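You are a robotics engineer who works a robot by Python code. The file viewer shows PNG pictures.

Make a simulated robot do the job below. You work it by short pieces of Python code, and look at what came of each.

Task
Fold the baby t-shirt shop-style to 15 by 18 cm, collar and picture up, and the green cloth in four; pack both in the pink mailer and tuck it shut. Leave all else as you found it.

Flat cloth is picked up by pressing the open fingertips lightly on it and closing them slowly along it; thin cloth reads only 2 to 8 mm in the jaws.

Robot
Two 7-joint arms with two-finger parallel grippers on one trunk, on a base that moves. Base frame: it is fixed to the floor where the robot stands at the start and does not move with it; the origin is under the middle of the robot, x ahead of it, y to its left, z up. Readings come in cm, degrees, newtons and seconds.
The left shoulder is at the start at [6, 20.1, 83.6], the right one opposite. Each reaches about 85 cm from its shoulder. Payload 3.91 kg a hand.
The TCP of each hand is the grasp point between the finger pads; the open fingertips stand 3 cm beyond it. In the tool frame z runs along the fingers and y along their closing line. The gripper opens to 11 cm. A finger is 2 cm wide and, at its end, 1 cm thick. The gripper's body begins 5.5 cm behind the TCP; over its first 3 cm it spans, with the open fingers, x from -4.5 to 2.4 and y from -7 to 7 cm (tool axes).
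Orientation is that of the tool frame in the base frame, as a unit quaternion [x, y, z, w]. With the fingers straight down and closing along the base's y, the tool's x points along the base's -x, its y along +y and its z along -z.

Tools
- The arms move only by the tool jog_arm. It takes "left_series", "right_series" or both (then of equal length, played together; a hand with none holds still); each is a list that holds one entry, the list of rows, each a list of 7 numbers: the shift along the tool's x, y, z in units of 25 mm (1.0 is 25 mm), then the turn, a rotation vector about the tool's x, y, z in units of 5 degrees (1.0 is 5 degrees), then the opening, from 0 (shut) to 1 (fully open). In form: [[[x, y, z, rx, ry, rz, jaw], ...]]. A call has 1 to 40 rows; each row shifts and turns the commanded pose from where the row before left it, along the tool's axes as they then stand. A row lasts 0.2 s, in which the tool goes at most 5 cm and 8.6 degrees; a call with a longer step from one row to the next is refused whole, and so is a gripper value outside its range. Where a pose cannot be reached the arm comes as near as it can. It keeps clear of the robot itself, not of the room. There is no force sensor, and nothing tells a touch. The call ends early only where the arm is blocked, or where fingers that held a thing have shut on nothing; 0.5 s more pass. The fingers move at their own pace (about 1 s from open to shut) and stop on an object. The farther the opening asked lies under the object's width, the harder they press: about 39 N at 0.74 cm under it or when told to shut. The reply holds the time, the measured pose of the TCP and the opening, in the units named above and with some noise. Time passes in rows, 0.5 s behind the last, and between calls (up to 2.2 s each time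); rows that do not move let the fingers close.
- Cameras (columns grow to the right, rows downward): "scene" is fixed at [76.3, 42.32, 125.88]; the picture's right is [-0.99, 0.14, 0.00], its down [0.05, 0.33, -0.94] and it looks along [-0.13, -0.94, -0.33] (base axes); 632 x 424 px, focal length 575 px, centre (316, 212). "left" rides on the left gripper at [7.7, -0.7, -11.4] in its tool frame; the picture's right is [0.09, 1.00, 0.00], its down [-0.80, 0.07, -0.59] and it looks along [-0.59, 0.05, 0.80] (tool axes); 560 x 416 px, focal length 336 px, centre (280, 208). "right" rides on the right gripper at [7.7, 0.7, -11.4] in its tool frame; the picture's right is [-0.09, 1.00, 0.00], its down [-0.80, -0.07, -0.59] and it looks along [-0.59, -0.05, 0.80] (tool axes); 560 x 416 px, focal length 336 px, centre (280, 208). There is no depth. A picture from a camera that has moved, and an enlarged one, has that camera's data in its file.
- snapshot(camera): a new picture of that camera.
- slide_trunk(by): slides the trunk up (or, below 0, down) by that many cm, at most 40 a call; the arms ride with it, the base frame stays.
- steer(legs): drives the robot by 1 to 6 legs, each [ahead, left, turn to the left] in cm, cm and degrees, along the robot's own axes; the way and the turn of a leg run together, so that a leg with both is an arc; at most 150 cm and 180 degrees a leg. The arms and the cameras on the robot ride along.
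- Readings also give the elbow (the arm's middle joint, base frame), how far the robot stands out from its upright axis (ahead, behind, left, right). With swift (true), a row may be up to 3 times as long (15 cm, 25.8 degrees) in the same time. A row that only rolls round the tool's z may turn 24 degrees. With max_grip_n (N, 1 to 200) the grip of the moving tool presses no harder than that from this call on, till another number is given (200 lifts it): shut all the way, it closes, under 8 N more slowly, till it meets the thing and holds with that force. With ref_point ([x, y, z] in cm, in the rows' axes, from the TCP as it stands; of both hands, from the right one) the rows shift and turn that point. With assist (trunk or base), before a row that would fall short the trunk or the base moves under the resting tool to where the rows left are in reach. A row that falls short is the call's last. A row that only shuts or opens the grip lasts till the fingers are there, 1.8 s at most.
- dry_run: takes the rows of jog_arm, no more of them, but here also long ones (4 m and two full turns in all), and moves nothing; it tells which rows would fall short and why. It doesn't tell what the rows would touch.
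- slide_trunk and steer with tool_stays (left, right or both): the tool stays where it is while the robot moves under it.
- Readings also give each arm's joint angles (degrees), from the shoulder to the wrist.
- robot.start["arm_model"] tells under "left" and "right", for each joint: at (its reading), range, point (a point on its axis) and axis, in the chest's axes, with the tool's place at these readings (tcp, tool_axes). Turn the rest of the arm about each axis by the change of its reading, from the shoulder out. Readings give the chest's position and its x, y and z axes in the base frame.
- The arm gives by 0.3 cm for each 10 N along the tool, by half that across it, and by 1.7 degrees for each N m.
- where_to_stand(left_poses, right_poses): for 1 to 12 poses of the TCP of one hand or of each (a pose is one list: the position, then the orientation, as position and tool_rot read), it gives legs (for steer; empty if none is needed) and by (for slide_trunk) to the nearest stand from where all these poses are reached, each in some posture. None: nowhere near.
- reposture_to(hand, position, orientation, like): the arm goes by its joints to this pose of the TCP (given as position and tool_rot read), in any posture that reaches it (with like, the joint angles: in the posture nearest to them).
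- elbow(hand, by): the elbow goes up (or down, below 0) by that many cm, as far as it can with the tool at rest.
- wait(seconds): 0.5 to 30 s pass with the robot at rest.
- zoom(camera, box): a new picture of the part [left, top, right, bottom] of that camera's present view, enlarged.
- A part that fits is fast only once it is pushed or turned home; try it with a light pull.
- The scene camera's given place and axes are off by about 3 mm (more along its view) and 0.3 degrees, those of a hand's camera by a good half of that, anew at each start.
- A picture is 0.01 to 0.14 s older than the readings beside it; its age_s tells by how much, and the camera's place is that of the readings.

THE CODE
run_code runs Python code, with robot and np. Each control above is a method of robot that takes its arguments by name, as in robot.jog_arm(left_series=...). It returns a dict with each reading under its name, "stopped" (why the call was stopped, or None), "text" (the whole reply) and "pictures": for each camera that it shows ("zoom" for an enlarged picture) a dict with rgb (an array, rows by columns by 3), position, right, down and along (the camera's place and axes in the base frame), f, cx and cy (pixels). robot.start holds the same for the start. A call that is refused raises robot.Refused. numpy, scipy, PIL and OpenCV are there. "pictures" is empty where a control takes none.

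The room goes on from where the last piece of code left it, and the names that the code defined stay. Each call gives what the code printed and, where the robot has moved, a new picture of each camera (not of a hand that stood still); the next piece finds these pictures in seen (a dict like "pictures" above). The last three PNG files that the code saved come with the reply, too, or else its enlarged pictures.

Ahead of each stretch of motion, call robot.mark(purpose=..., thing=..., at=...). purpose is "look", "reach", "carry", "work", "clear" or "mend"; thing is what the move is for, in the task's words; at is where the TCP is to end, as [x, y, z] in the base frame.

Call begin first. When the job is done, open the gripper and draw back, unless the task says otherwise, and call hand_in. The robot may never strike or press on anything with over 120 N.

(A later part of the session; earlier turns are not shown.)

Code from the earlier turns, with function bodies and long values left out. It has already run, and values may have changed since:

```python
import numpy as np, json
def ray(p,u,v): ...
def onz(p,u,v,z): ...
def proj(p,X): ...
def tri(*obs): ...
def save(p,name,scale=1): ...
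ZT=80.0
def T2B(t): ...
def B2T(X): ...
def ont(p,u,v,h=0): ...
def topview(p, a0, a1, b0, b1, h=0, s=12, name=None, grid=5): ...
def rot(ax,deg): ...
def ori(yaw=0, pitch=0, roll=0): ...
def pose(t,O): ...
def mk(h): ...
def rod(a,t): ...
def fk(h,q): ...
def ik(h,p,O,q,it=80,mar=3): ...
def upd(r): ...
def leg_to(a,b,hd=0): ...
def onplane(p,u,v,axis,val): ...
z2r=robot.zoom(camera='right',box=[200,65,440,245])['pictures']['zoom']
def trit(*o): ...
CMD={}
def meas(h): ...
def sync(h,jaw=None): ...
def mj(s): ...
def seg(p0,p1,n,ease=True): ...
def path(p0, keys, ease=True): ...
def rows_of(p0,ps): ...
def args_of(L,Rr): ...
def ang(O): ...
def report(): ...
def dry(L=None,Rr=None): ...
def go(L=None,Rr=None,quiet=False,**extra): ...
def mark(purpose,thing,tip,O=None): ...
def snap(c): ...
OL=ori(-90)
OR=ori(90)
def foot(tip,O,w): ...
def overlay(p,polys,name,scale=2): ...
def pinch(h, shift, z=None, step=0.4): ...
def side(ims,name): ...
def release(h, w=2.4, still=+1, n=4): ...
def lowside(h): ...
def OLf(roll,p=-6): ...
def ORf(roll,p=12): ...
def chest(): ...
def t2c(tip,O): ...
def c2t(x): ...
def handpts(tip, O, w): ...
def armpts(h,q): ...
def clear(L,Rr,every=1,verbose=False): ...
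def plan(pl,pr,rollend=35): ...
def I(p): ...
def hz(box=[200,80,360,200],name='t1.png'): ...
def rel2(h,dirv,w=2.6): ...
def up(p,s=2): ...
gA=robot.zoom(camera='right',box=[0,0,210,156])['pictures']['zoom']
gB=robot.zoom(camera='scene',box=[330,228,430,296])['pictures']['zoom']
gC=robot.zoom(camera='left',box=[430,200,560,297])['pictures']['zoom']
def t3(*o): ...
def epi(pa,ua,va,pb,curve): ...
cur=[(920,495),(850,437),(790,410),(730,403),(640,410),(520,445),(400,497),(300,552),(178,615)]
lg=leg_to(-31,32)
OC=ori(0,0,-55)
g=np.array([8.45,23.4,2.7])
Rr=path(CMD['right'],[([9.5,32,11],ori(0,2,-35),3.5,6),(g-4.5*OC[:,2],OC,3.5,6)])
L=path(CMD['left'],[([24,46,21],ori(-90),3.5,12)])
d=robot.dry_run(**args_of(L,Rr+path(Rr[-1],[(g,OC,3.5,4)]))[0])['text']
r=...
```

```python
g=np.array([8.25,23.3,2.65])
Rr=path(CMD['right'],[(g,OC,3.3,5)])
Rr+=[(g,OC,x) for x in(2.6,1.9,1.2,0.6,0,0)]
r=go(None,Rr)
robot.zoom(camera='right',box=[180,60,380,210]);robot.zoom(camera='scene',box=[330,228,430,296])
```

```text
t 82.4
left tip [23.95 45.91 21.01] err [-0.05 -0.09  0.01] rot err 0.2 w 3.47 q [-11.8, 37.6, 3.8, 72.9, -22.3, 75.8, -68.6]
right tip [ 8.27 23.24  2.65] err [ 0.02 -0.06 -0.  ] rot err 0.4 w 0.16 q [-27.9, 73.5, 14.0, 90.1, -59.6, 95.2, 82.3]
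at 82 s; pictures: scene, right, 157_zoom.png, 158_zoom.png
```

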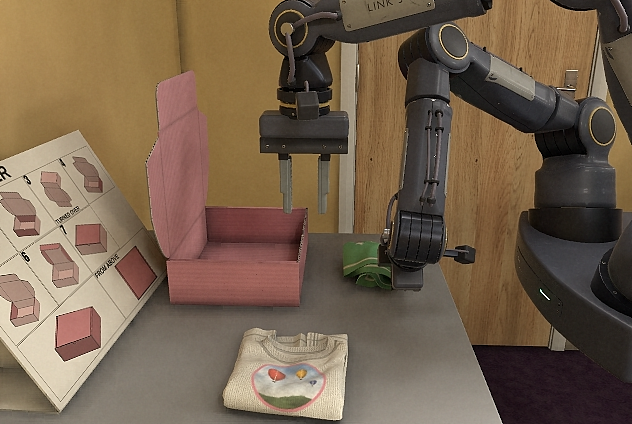

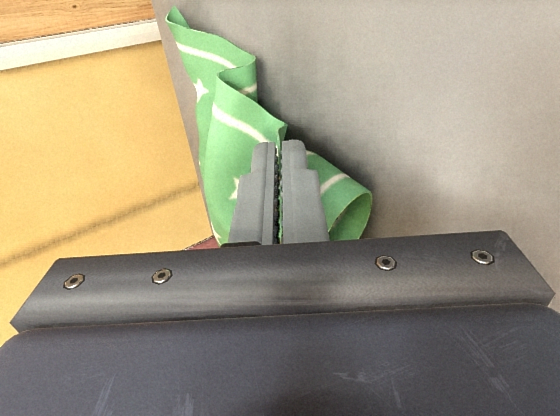

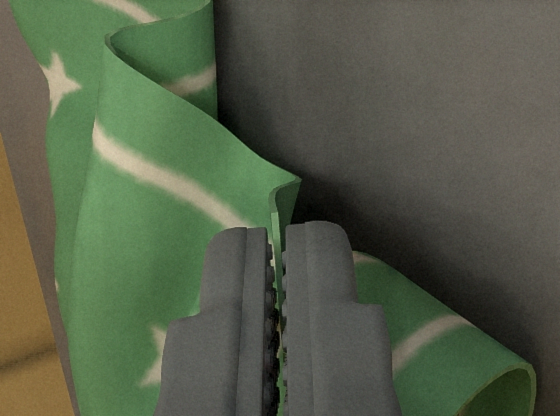

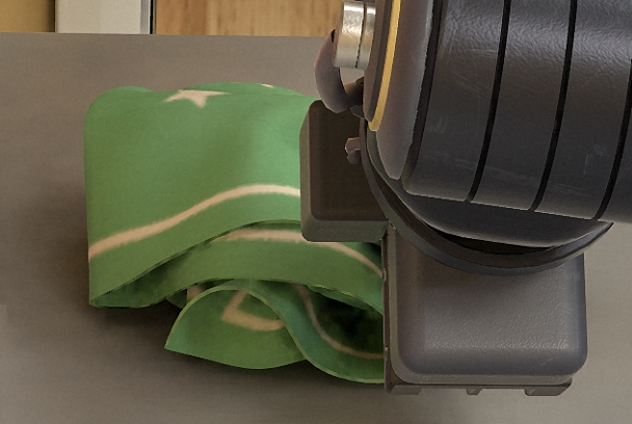

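```python
mark("work","green cloth",[13,14,17],OR)
Rr=path(CMD['right'],[([9.5,22,8],ori(20,0,-42),0,4),([12,17,14],ori(60,0,-16),0,7),([13,14,17],OR,0,6)])
d=robot.dry_run(**args_of(None,Rr)[0])['text'];print(d);clear(None,Rr);dry(None,Rr)
if 'every row' in d:
    r=go(None,Rr)
    save(robot.zoom(camera='scene',box=[300,170,480,300])['pictures']['zoom'],'t1.png',2)
    save(snap('left'),'t2.png',2)
```

```text
every row is in reach
arm gap [ 8.1  7.8  6.1  5.   5.1  5.8  7.   8.6 10.2 11.9 13.7 15.4 17.1 18.9
 20.5 22.  22.7] q [-12.  38.   4.  73. -22.  76. -68.] [ 28.  31.  52. 103. -45.  72. -48.]
right_series 17 rows; max step 2.0 cm 6.8 deg
every row is in reach
t 86.9
left tip [23.98 45.8  21.02] err [-0.02 -0.2   0.02] rot err 0.2 w 3.47 q [-11.8, 37.7, 3.8, 72.8, -22.3, 75.9, -68.6]
right tip [12.98 13.88 16.91] err [-0.02 -0.12 -0.09] rot err 0.0 w 0.16 q [27.6, 30.8, 51.8, 103.4, -45.1, 71.9, -47.9]
at 87 s; pictures: scene, right, t1.png, t2.png
```

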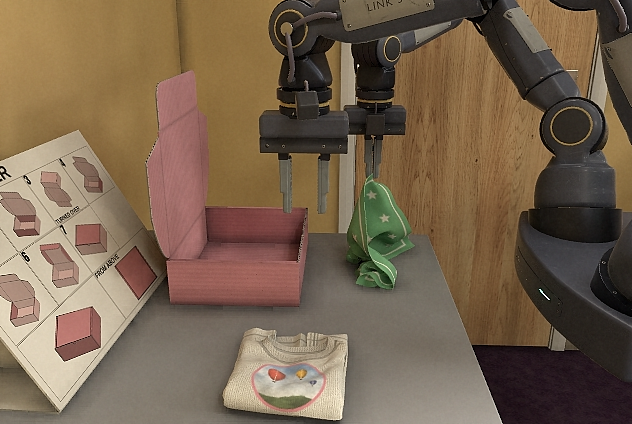

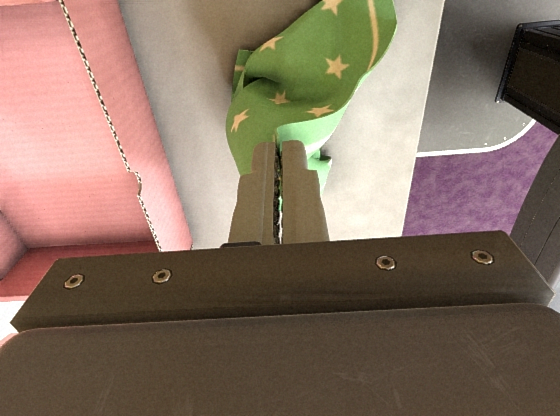

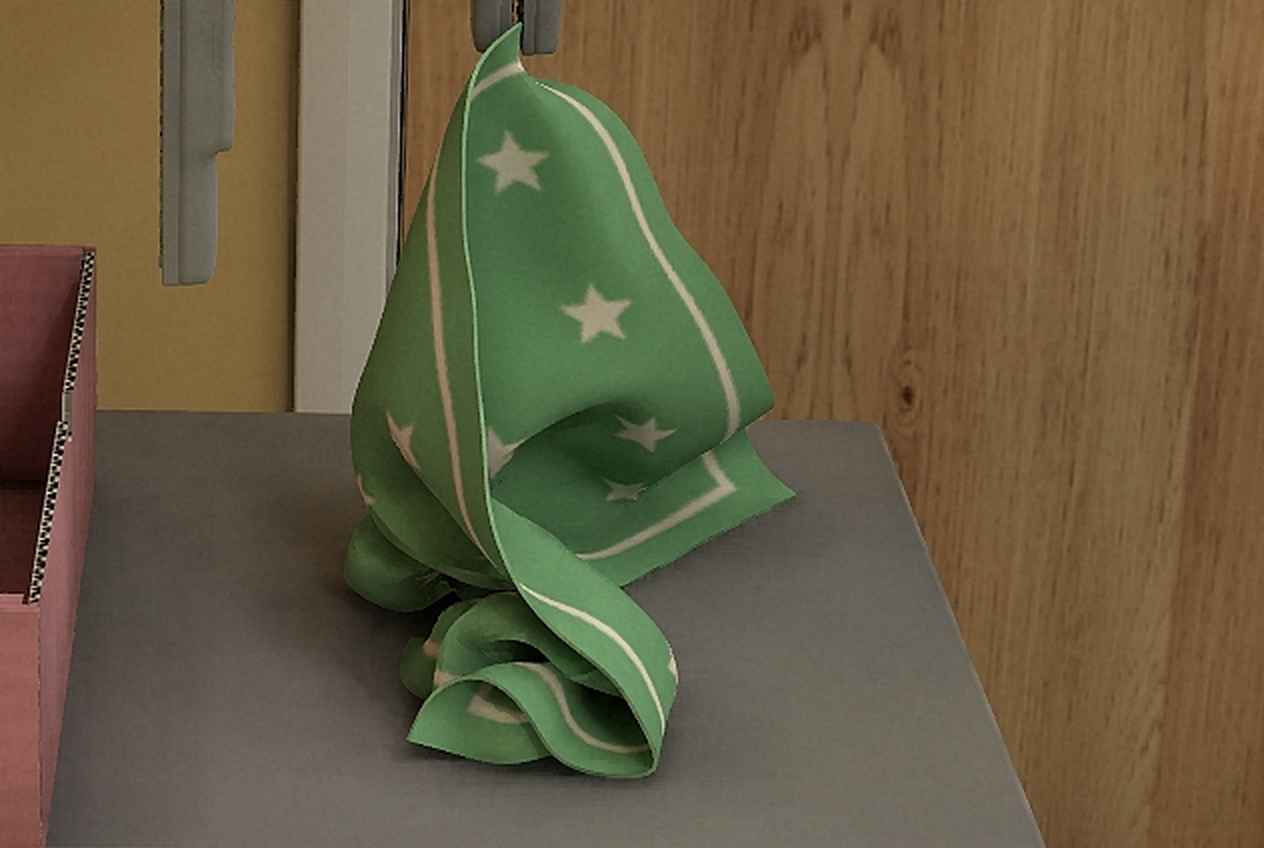

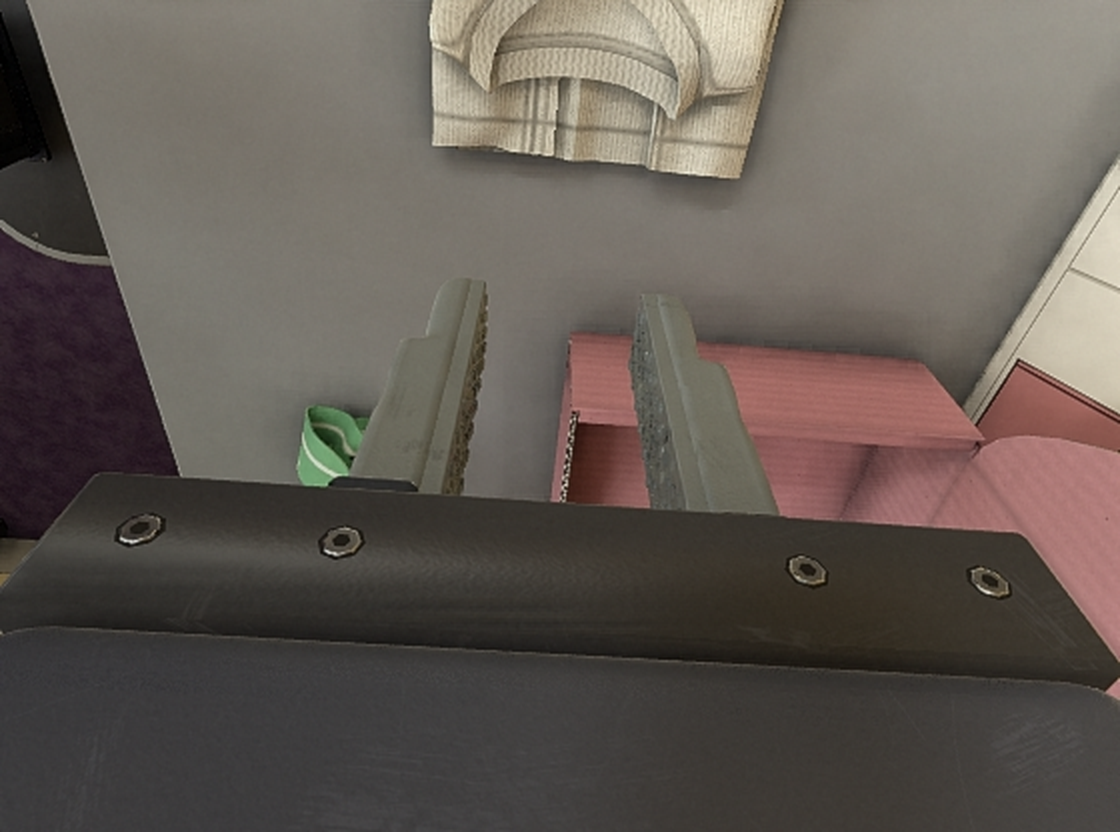

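```python
zs11=robot.zoom(camera='scene',box=[340,240,420,294])['pictures']['zoom']
OD=ori(-180,-8,-10)
L=path(CMD['left'],[([19,34,15],ori(-140,-4,-6),3.5,7),([15.8,28,7],OD,3.2,6)])
d=robot.dry_run(**args_of(L+path(L[-1],[([15.5,27,0.5],OD,3,4)]),None)[0])['text'];print(d);clear(L+path(L[-1],[([15.5,27,0.5],OD,3,4)]),None);dry(L)
if 'every row' in d:
    mark("reach","green cloth",[15.5,27,0.5],OD)
    r=go(L,None)
    zl11=robot.zoom(camera='left',box=[170,20,410,200])['pictures']['zoom'];save(zl11,'t1.png',2);save(zs11,'t2.png',2)
```

```text
every row is in reach
arm gap [22.8 21.6 19.2 16.4 13.6 11.1  9.2  8.   6.8  6.2  6.2  6.4  6.7  7.2
  7.4  7.3  7.4] q [  -9.   63.   23.   85.  -35.   52. -132.] [ 27.  31.  52. 103. -45.  72. -48.]
left_series 13 rows; max step 2.7 cm 7.2 deg
every row is in reach
t 91.1
left tip [15.8  27.86  6.99] err [-0.   -0.14 -0.01] rot err 0.1 w 3.16 q [-8.3, 56.0, 26.2, 84.9, -32.1, 59.0, -132.5]
right tip [12.94 13.87 16.95] err [-0.06 -0.13 -0.05] rot err 0.1 w 0.16 q [27.6, 30.7, 51.8, 103.5, -45.0, 71.9, -47.9]
at 91 s; pictures: scene, left, t1.png, t2.png
```

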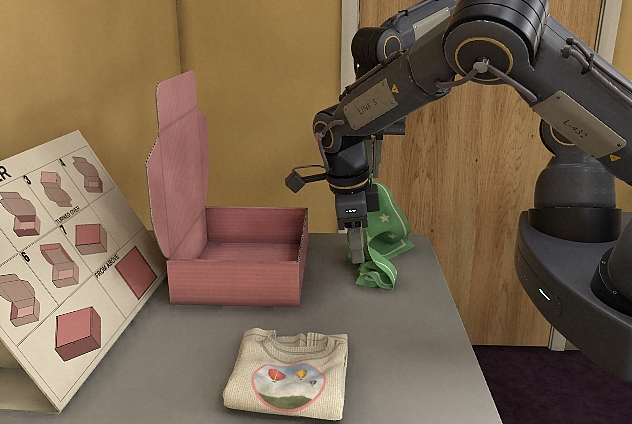

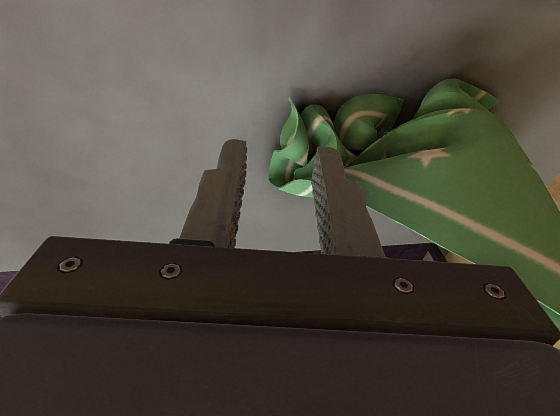

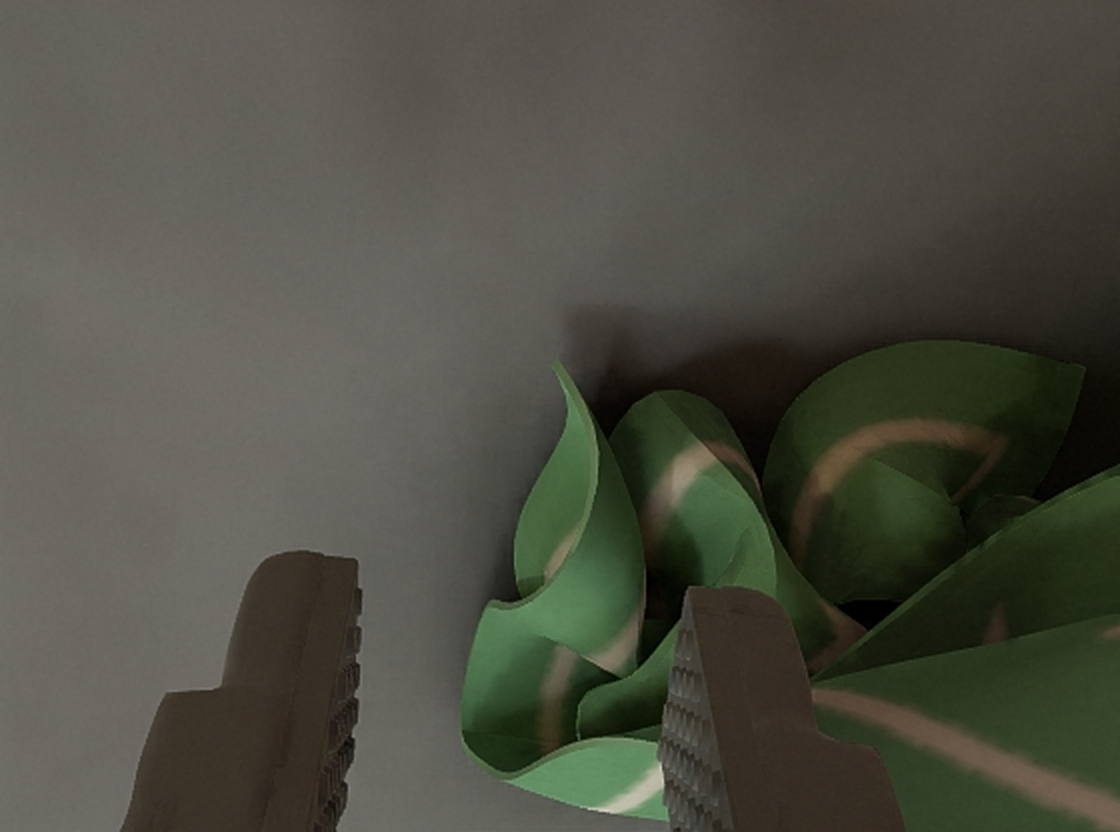

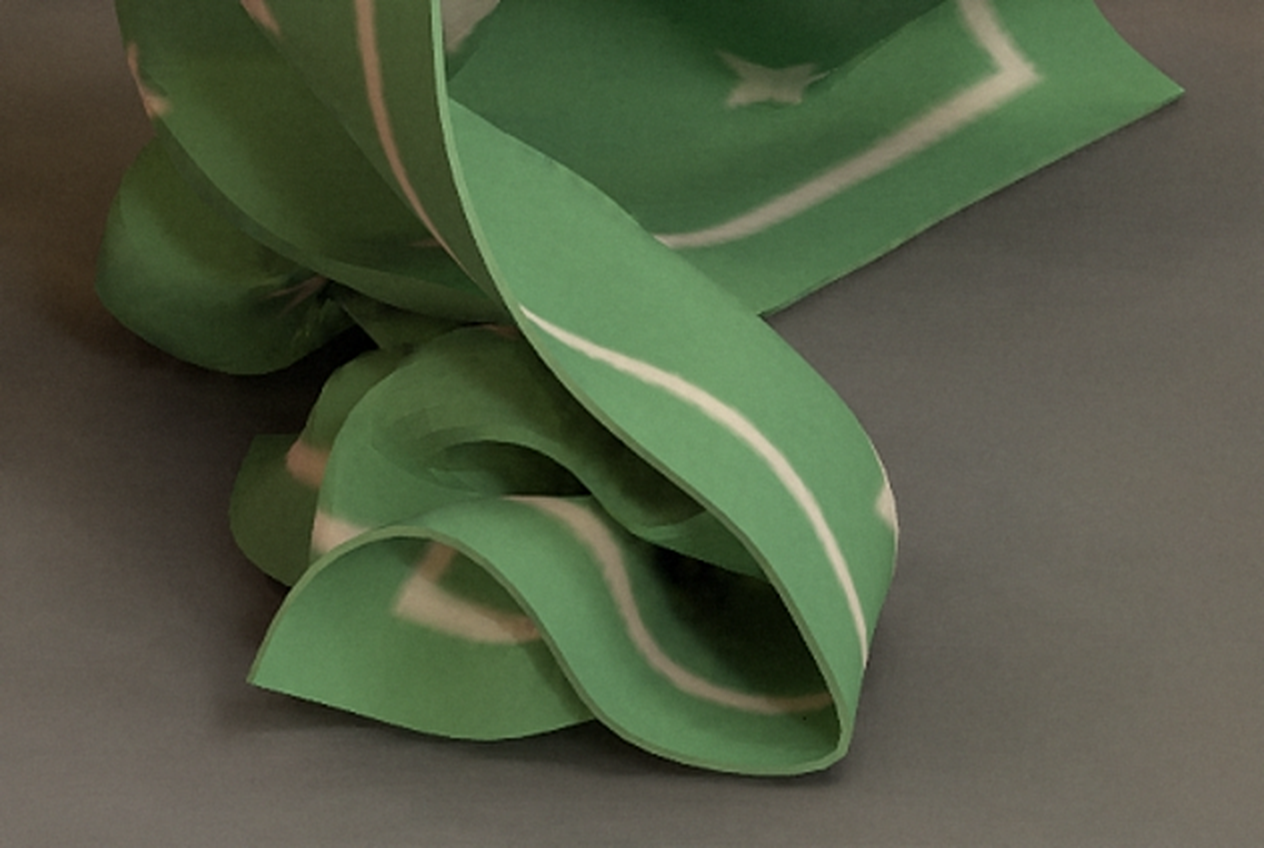

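```python
print('tip',t3((zl11,556,360),(zs11,250,682)))
cur=[(250,682),(275,620),(305,575),(350,540),(410,528),(470,545),(520,590),(570,670),(600,720)]
for u,v in((580,400),(597,460),(590,510),(560,570),(520,603)):print('up edge',epi(zl11,u,v,zs11,cur))
cur=[(250,682),(350,712),(430,735),(500,740),(590,722)]
for u,v in((567,415),(540,470),(515,540)):print('low edge',epi(zl11,u,v,zs11,cur))
cur=[(312,555),(320,470),(345,400),(400,350),(470,325)]
for u,v in((665,390),(720,415),(757,480)):print('fold behind',epi(zl11,u,v,zs11,cur))
print('stripe behind',t3((zl11,690,462),(zs11,316,535)))
for a in(15,15.5,16,16.5):print(a,[onplane(zl11,u/2,v/2,0,a) for u,v in((612,440),(640,405),(665,390))])
g=np.array([15.9,27.3,0.45])
overlay(zl11,foot(g,OD,2.2),'t1.png')
```

```text
tip (array([16.29, 26.42,  0.91]), [0.29, 0.29])
up edge (array([15.96, 26.2 ,  1.95]), 0.01)
up edge (array([15.3 , 25.97,  2.34]), 0.0)
up edge (array([14.63, 26.  ,  2.44]), 0.01)
up edge (array([13.52, 26.22,  1.98]), 0.11)
up edge (array([13.45, 26.9 ,  2.41]), 0.26)
low edge (array([14.61, 25.83, -0.13]), 0.0)
low edge (array([13.78, 26.16, -0.04]), 0.01)
low edge (array([12.83, 26.51,  0.34]), 0.01)
fold behind (array([15.86, 24.96,  1.61]), 0.05)
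fold behind (array([15.74, 24.28,  1.93]), 0.01)
fold behind (array([15.46, 24.04,  3.1 ]), 0.0)
stripe behind (array([15.48, 24.74,  2.01]), [0.36, 0.36])
15 [array([15.  , 25.51,  1.28]), array([15.  , 24.9 ,  0.31]), array([15.  , 24.43, -0.13])]
15.5 [array([15.5 , 25.76,  2.17]), array([15.5 , 25.18,  1.24]), array([15.5 , 24.73,  0.82])]
16 [array([16.  , 26.01,  3.06]), array([16.  , 25.46,  2.18]), array([16.  , 25.04,  1.78])]
16.5 [array([16.5 , 26.27,  3.95]), array([16.5 , 25.75,  3.11]), array([16.5 , 25.34,  2.74])]
at 91 s; pictures: t1.png
```

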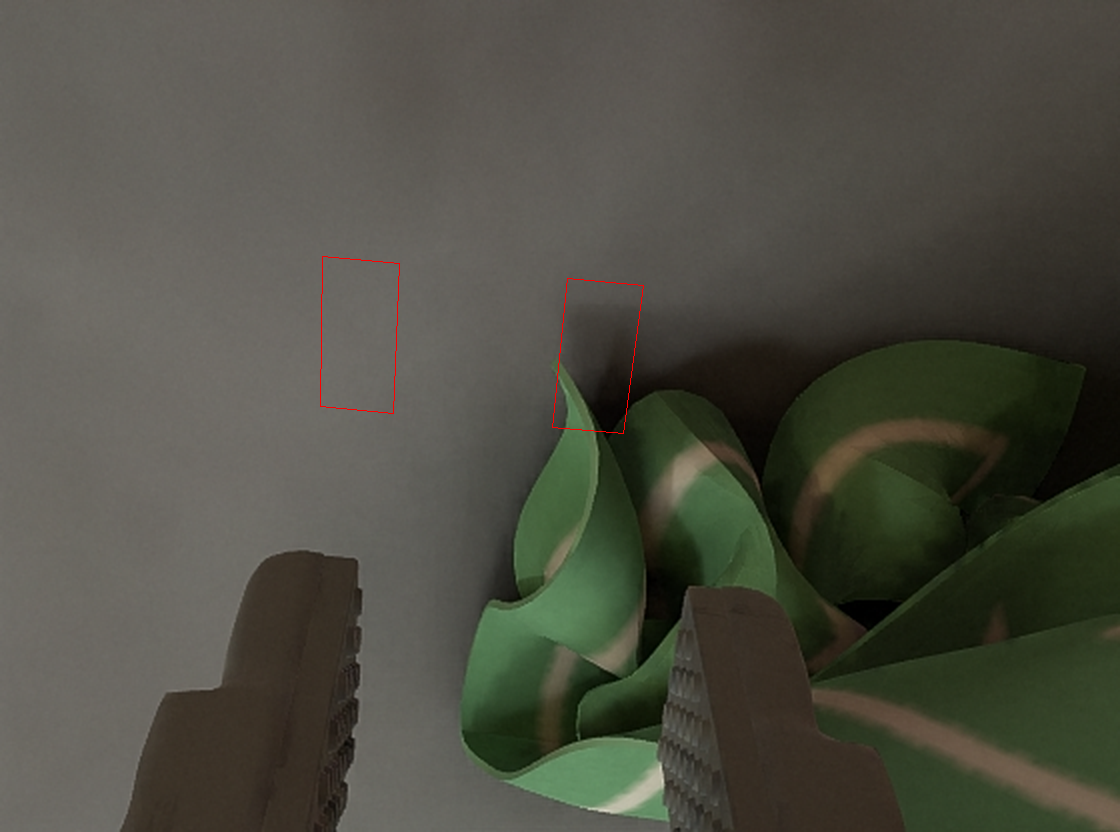

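```python
OD=ori(-180,-8,-3)
g=np.array([15.8,26.6,0.45])
L=path(CMD['left'],[([17.5,26.7,2.8],OD,2.2,4),([17.0,26.6,0.9],OD,2.2,2),(g,OD,2.2,3)])
r=go(L,None)
save(robot.zoom(camera='left',box=[200,80,360,200])['pictures']['zoom'],'t1.png',1)
save(robot.zoom(camera='scene',box=[340,240,420,294])['pictures']['zoom'],'t2.png',1)
```

```text
t 93.4
left tip [15.76 26.49  0.43] err [-0.04 -0.11 -0.02] rot err 0.2 w 2.18 q [-13.9, 65.3, 20.6, 80.5, -36.9, 57.6, -127.4]
right tip [12.95 13.85 16.95] err [-0.05 -0.15 -0.05] rot err 0.1 w 0.16 q [27.6, 30.7, 51.8, 103.5, -45.0, 71.9, -47.9]
at 93 s; pictures: scene, left, t1.png, t2.png
```

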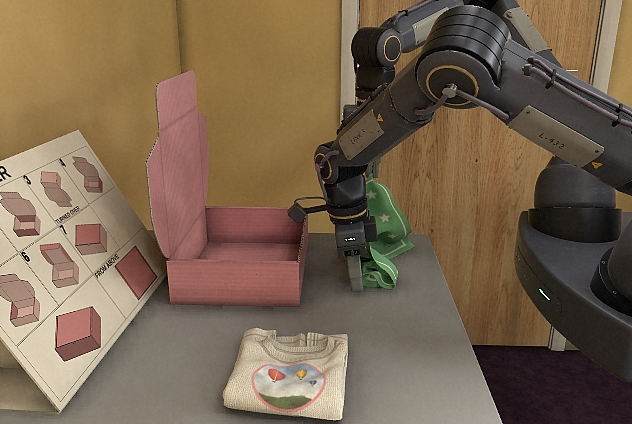

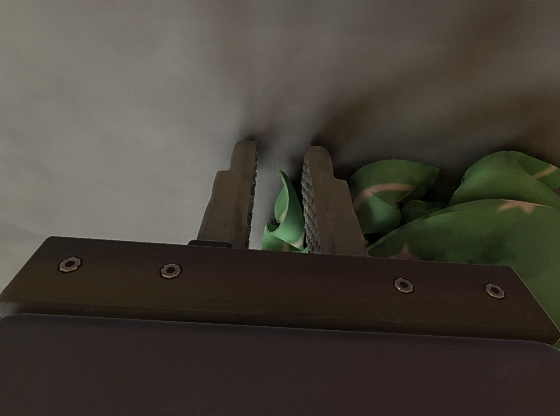

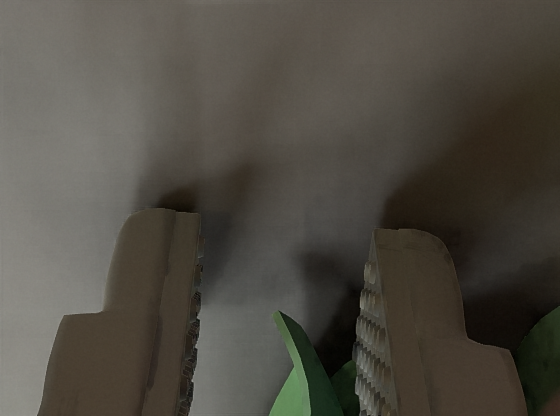

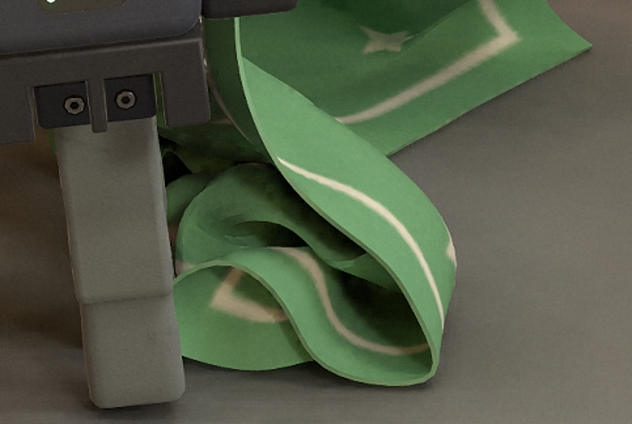

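```python
g2=np.array([15.1,26.8,0.45])
L=path(CMD['left'],[(g2,OD,1.8,3)])+[(g2,OD,x) for x in(1.2,0.6,0,0)]
r=go(L,None)
save(robot.zoom(camera='left',box=[200,100,360,220])['pictures']['zoom'],'t1.png',1)
save(robot.zoom(camera='scene',box=[340,240,420,294])['pictures']['zoom'],'t2.png',1)
```

```text
t 95.9
left tip [15.14 26.71  0.49] err [ 0.04 -0.09  0.04] rot err 0.2 w 0.16 q [-13.9, 64.7, 20.6, 81.9, -36.9, 57.2, -126.8]
right tip [12.95 13.85 16.95] err [-0.05 -0.15 -0.05] rot err 0.1 w 0.16 q [27.6, 30.7, 51.8, 103.5, -45.0, 71.9, -47.9]
at 96 s; pictures: scene, left, t1.png, t2.png
```

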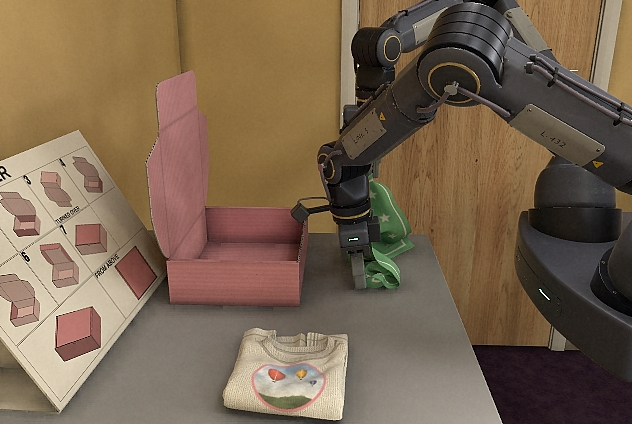

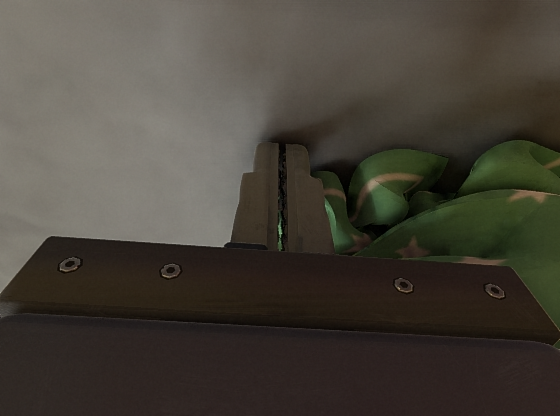

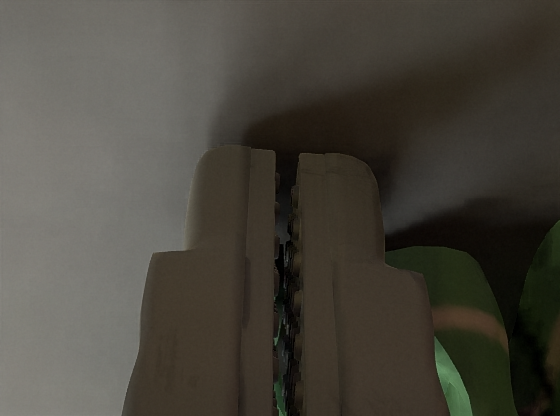

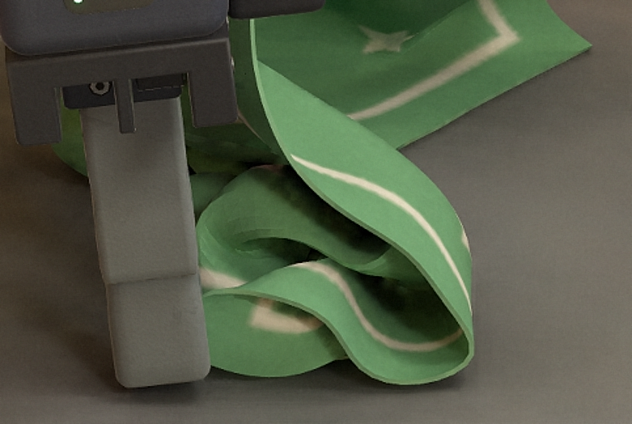

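```python
mark("work","green cloth",[12,35,30],OL)
L=path(CMD['left'],[([15,29,7],ori(-165,-6,-3),0,4),([13,33.5,20],ori(-120,-2,0),0,7),([12,35,30],OL,0,6)])
Rr=path(CMD['right'],[([13,13.5,18.5],OR,0,4),([12.5,13.5,24],OR,0,7),([12,14,30],OR,0,6)])
d=robot.dry_run(**args_of(L,Rr)[0])['text'];print(d);clear(L,Rr)
if 'every row' in d:
    r=go(L,Rr)
    zz=robot.zoom(camera='scene',box=[270,70,520,320])['pictures']['zoom'];save(zz,'t1.png',2)
```

```text
every row is in reach
arm gap [ 4.6  5.   5.8  6.6  7.1  6.9  7.   7.2  7.6  8.1  8.6  9.1  9.7  9.9
 10.  10.  10. ] q [-30.  26.   7.  82. -19.  84. -49.] [ 26.  22.  58.  90. -35.  90. -54.]
t 99.8
left tip [12.06 34.94 30.01] err [ 0.06 -0.06  0.01] rot err 0.2 w 0.16 q [-29.3, 26.3, 8.0, 82.1, -19.5, 84.6, -49.1]
right tip [11.92 13.87 29.91] err [-0.08 -0.13 -0.09] rot err 0.1 w 0.16 q [25.7, 21.1, 57.9, 90.2, -34.7, 90.1, -54.4]
at 101 s; pictures: scene, right, left, t1.png
```

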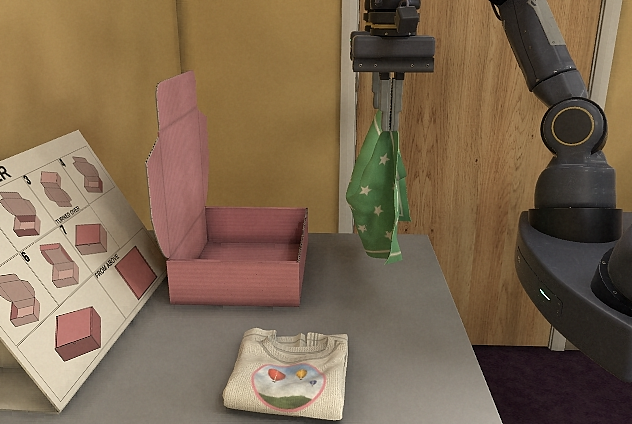

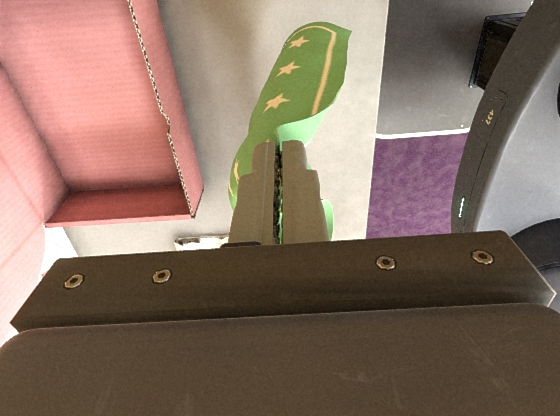

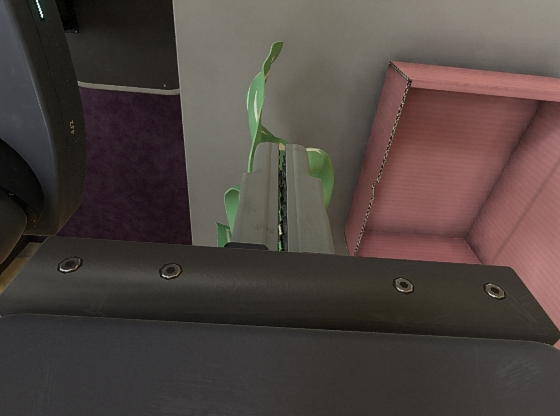

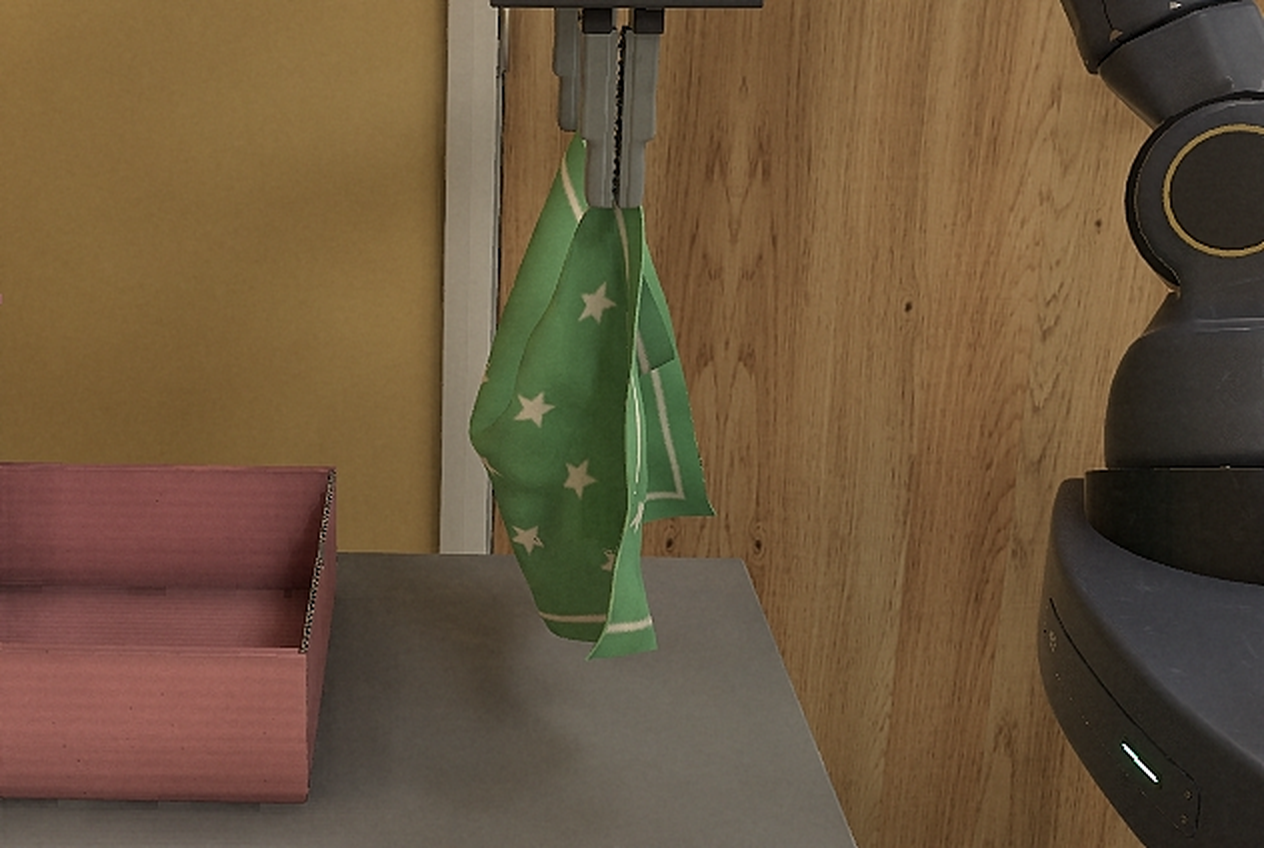

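```python
P12={c:snap(c) for c in('left','right','scene')}
c3=trit((zz,588/2,658/2),(P12['left'],282,42));c4=trit((zz,714/2,515/2),(P12['right'],351,32))
print(c3,c4, np.linalg.norm(c3[0]-meas('left')[0]),np.linalg.norm(c4[0]-meas('right')[0]),np.linalg.norm(c3[0]-c4[0]))
print('base right edge',[ont(P12['left'],u,v,-50) for u,v in((80,86),(178,92))],'left edge',[ont(P12['right'],u,v,-50) for u,v in((378,137),(468,130))])
hz([190,10,400,250])
```

```text
(array([12.51, 36.28,  8.97]), [0.41, 0.41]) (array([ 4.37, 12.61,  7.35]), [0.38, 0.38]) 21.085679550291868 23.82497744924204 25.078245298575627
base right edge [array([-41.45,   9.99, -50.  ]), array([-14.62,  10.69, -50.  ])] left edge [array([-14.43,  51.79, -50.  ]), array([-40.96,  51.89, -50.  ])]
at 105 s; pictures: t1.png
```

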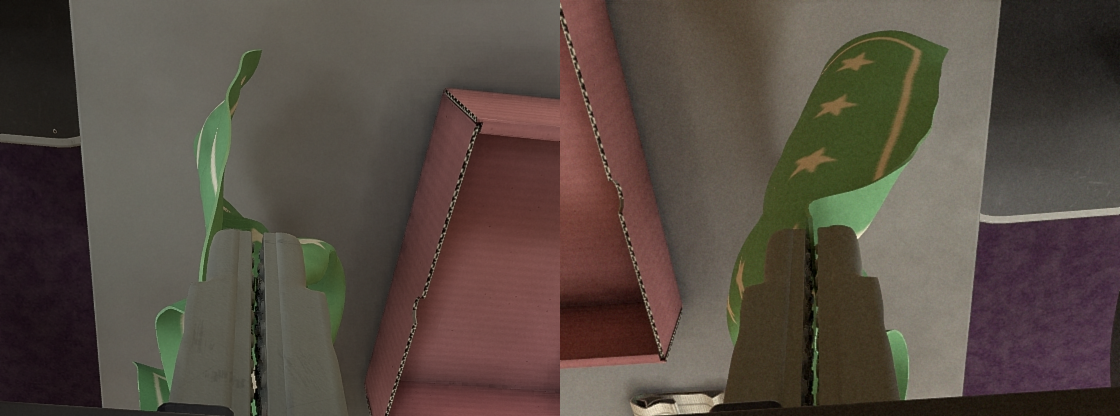

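```python
L=path(CMD['left'],[([12,37.5,29],OL,0,5)])
Rr=path(CMD['right'],[([12,11.5,29],OR,0,5)])
r=go(L,Rr)
zz=robot.zoom(camera='scene',box=[290,90,490,290])['pictures']['zoom'];save(zz,'t2.png',2)
za,zb_=hz([190,10,400,250])
```

```text
t 106.2
left tip [12.   37.44 29.04] err [ 0.   -0.06  0.04] rot err 0.2 w 0.16 q [-26.6, 23.9, 7.3, 85.8, -19.7, 82.5, -51.8]
right tip [11.99 11.37 28.93] err [-0.01 -0.13 -0.07] rot err 0.1 w 0.16 q [30.3, 19.5, 57.3, 91.7, -34.2, 88.0, -58.8]
at 107 s; pictures: scene, right, left, t2.png, t1.png
```

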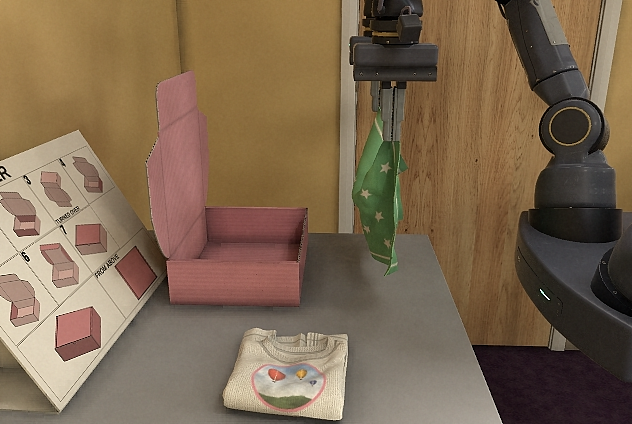

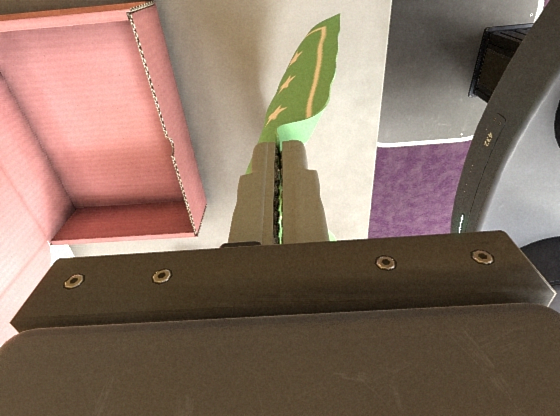

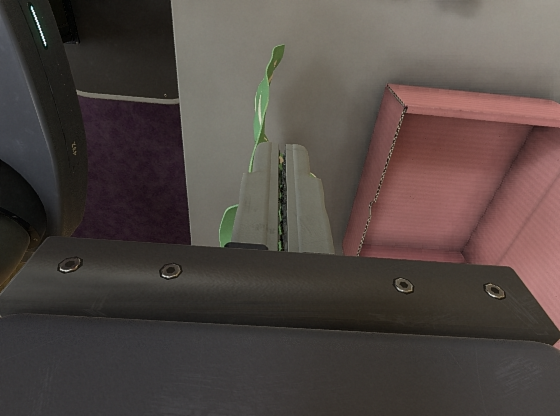

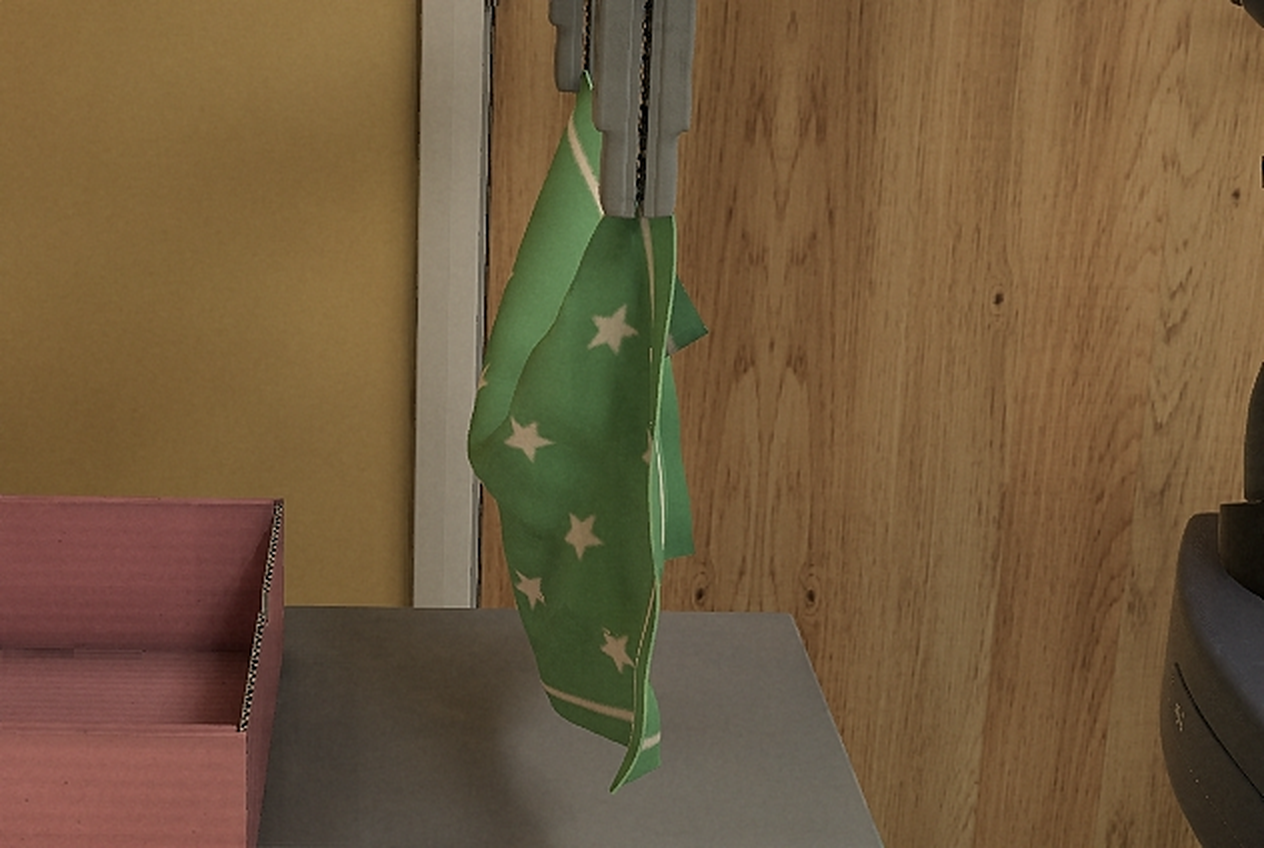

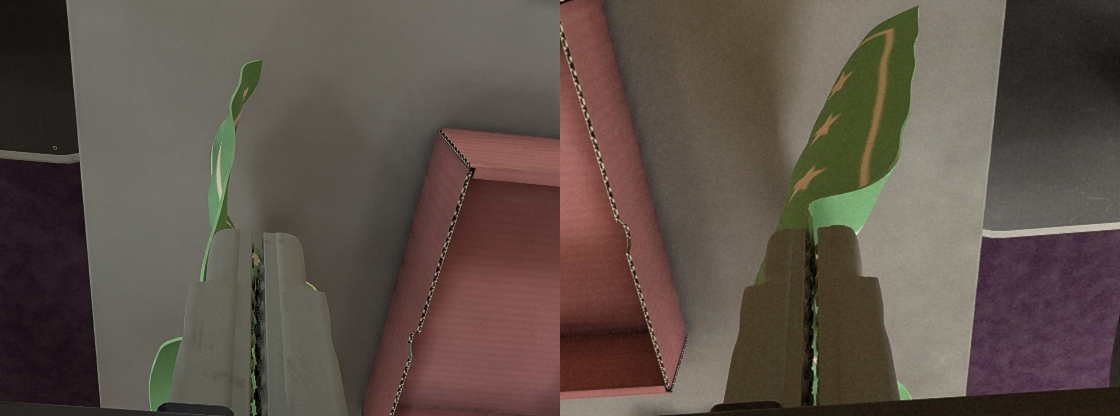

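```python
m=onplane(zz,708/2,332/2,1,24.5);print('mid of top edge',m)
tl,tr=meas('left')[0],meas('right')[0]
print('V length',np.linalg.norm(m-tl)+np.linalg.norm(m-tr))
c3=trit((zz,612/2,792/2),(za,261,60));c4=trit((zz,693/2,553/2),(zb_,359,7))
print(c3,c4, np.linalg.norm(c3[0]-tl),np.linalg.norm(c4[0]-tr),np.linalg.norm(c3[0]-c4[0]))
print('belly',onplane(zz,470/2,450/2,1,24.5))
```

```text
mid of top edge [ 8.24 24.5  21.23]
V length 31.255416317564293
(array([12.41, 38.55,  7.9 ]), [0.14, 0.14]) (array([6.1 , 8.45, 6.18]), [0.25, 0.25]) 21.172843026905557 23.684280937003887 30.80444558804885
belly [17.49 24.5  16.24]
at 107 s; pictures: none, as the robot has not moved
```

```python
L=path(CMD['left'],[([12,39,28.5],OL,0,5)])
Rr=path(CMD['right'],[([12,8.5,28.5],OR,0,5)])
r=go(L,Rr)
zz=robot.zoom(camera='scene',box=[290,90,490,290])['pictures']['zoom'];save(zz,'t2.png',2)
za,zb_=hz([190,10,400,250])
```

```text
t 108.4
left tip [12.04 38.92 28.49] err [ 0.04 -0.08 -0.01] rot err 0.2 w 0.16 q [-25.0, 22.6, 6.9, 87.6, -19.8, 81.4, -53.6]
right tip [11.96  8.41 28.43] err [-0.04 -0.09 -0.07] rot err 0.1 w 0.16 q [35.2, 17.6, 56.6, 92.2, -33.3, 86.5, -64.3]
at 109 s; pictures: scene, right, left, t2.png, t1.png
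```

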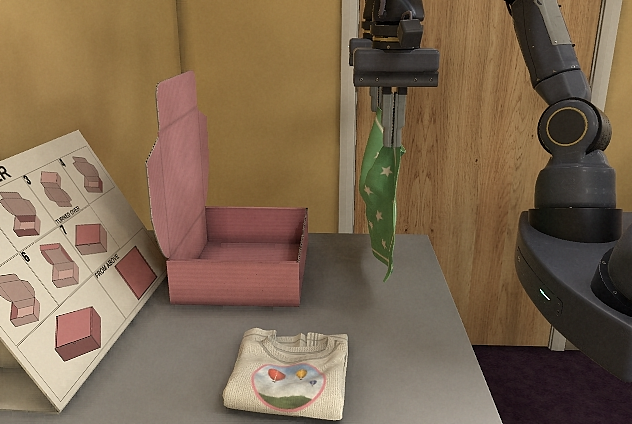

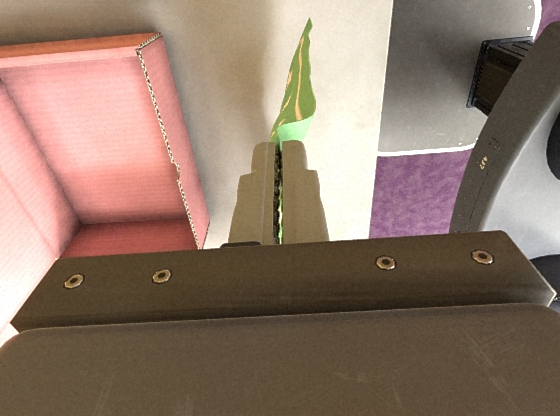

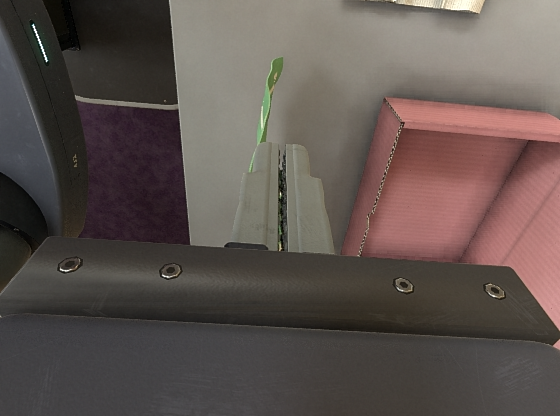

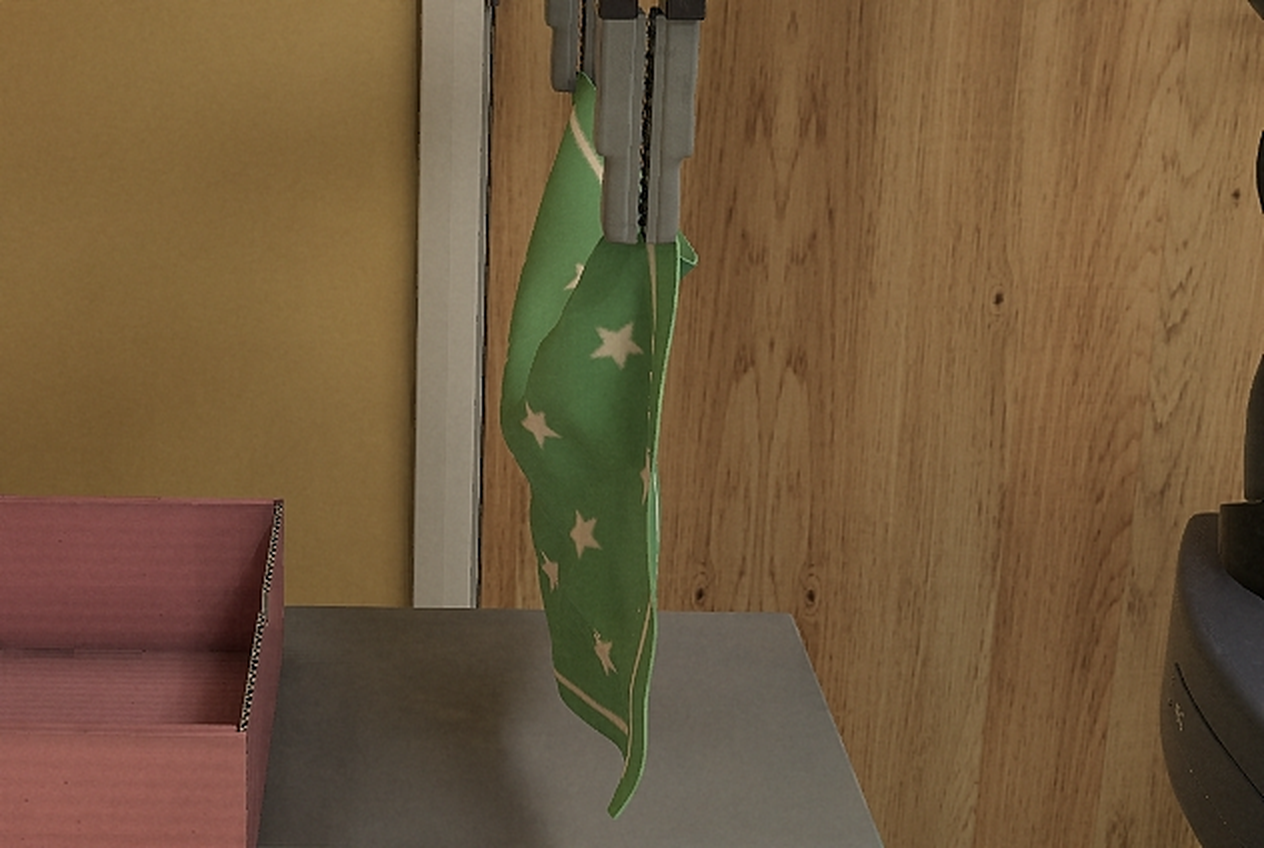

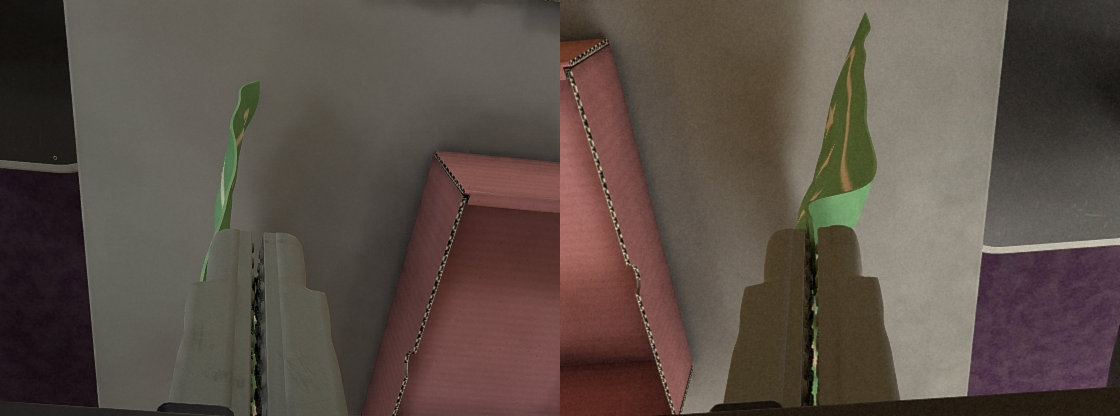

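```python
def OLc(p,ro=25): return ori(-90,p,ro)
def ORc(p): return ori(90,p,0)
BL,BR=39.8,7.8
K=[(7.5,26.3,0,10,5),(8.5,23.6,0,18,3),(12,20.8,-4,25,3),(17.5,16,-8,25,4),(22.5,10.5,-12,25,5)]
L=path(CMD['left'],[([a,BL,z-0.5],OLc(p,ro),0,n) for a,z,p,ro,n in K])
Rr=path(CMD['right'],[([a,BR,z],ORc(p),0,n) for a,z,p,ro,n in K])
d=robot.dry_run(**args_of(L,Rr)[0])['text'];print(d);clear(L,Rr)
if 'every row' in d:
    mark("work","green cloth",[22.5,BR,10.5],OR)
    r=go(L,Rr)
    P13={c:snap(c) for c in('left','right','scene')}
    zz=robot.zoom(camera='scene',box=[290,190,490,330])['pictures']['zoom'];save(zz,'t2.png',2)
```

```text
every row is in reach
arm gap [18.8 18.4 18.  17.6 16.9 15.9 14.8 13.8 12.9 12.1 11.3 11.3 11.3 11.3
 11.3 11.3 11.4 11.4 11.4 11.4] q [-23.  64.   0.  59. -34.  91. -52.] [ 23.  53.  42.  72. -49.  87. -65.]
t 114.1
left tip [22.55 39.68 10.03] err [ 0.05 -0.12  0.03] rot err 0.3 w 0.16 q [-23.2, 64.0, 0.4, 59.5, -34.2, 90.4, -51.2]
right tip [22.58  7.75 10.43] err [ 0.08 -0.05 -0.07] rot err 0.4 w 0.16 q [23.8, 52.8, 42.6, 72.2, -49.4, 86.6, -64.5]
at 114 s; pictures: scene, right, left, t2.png
```

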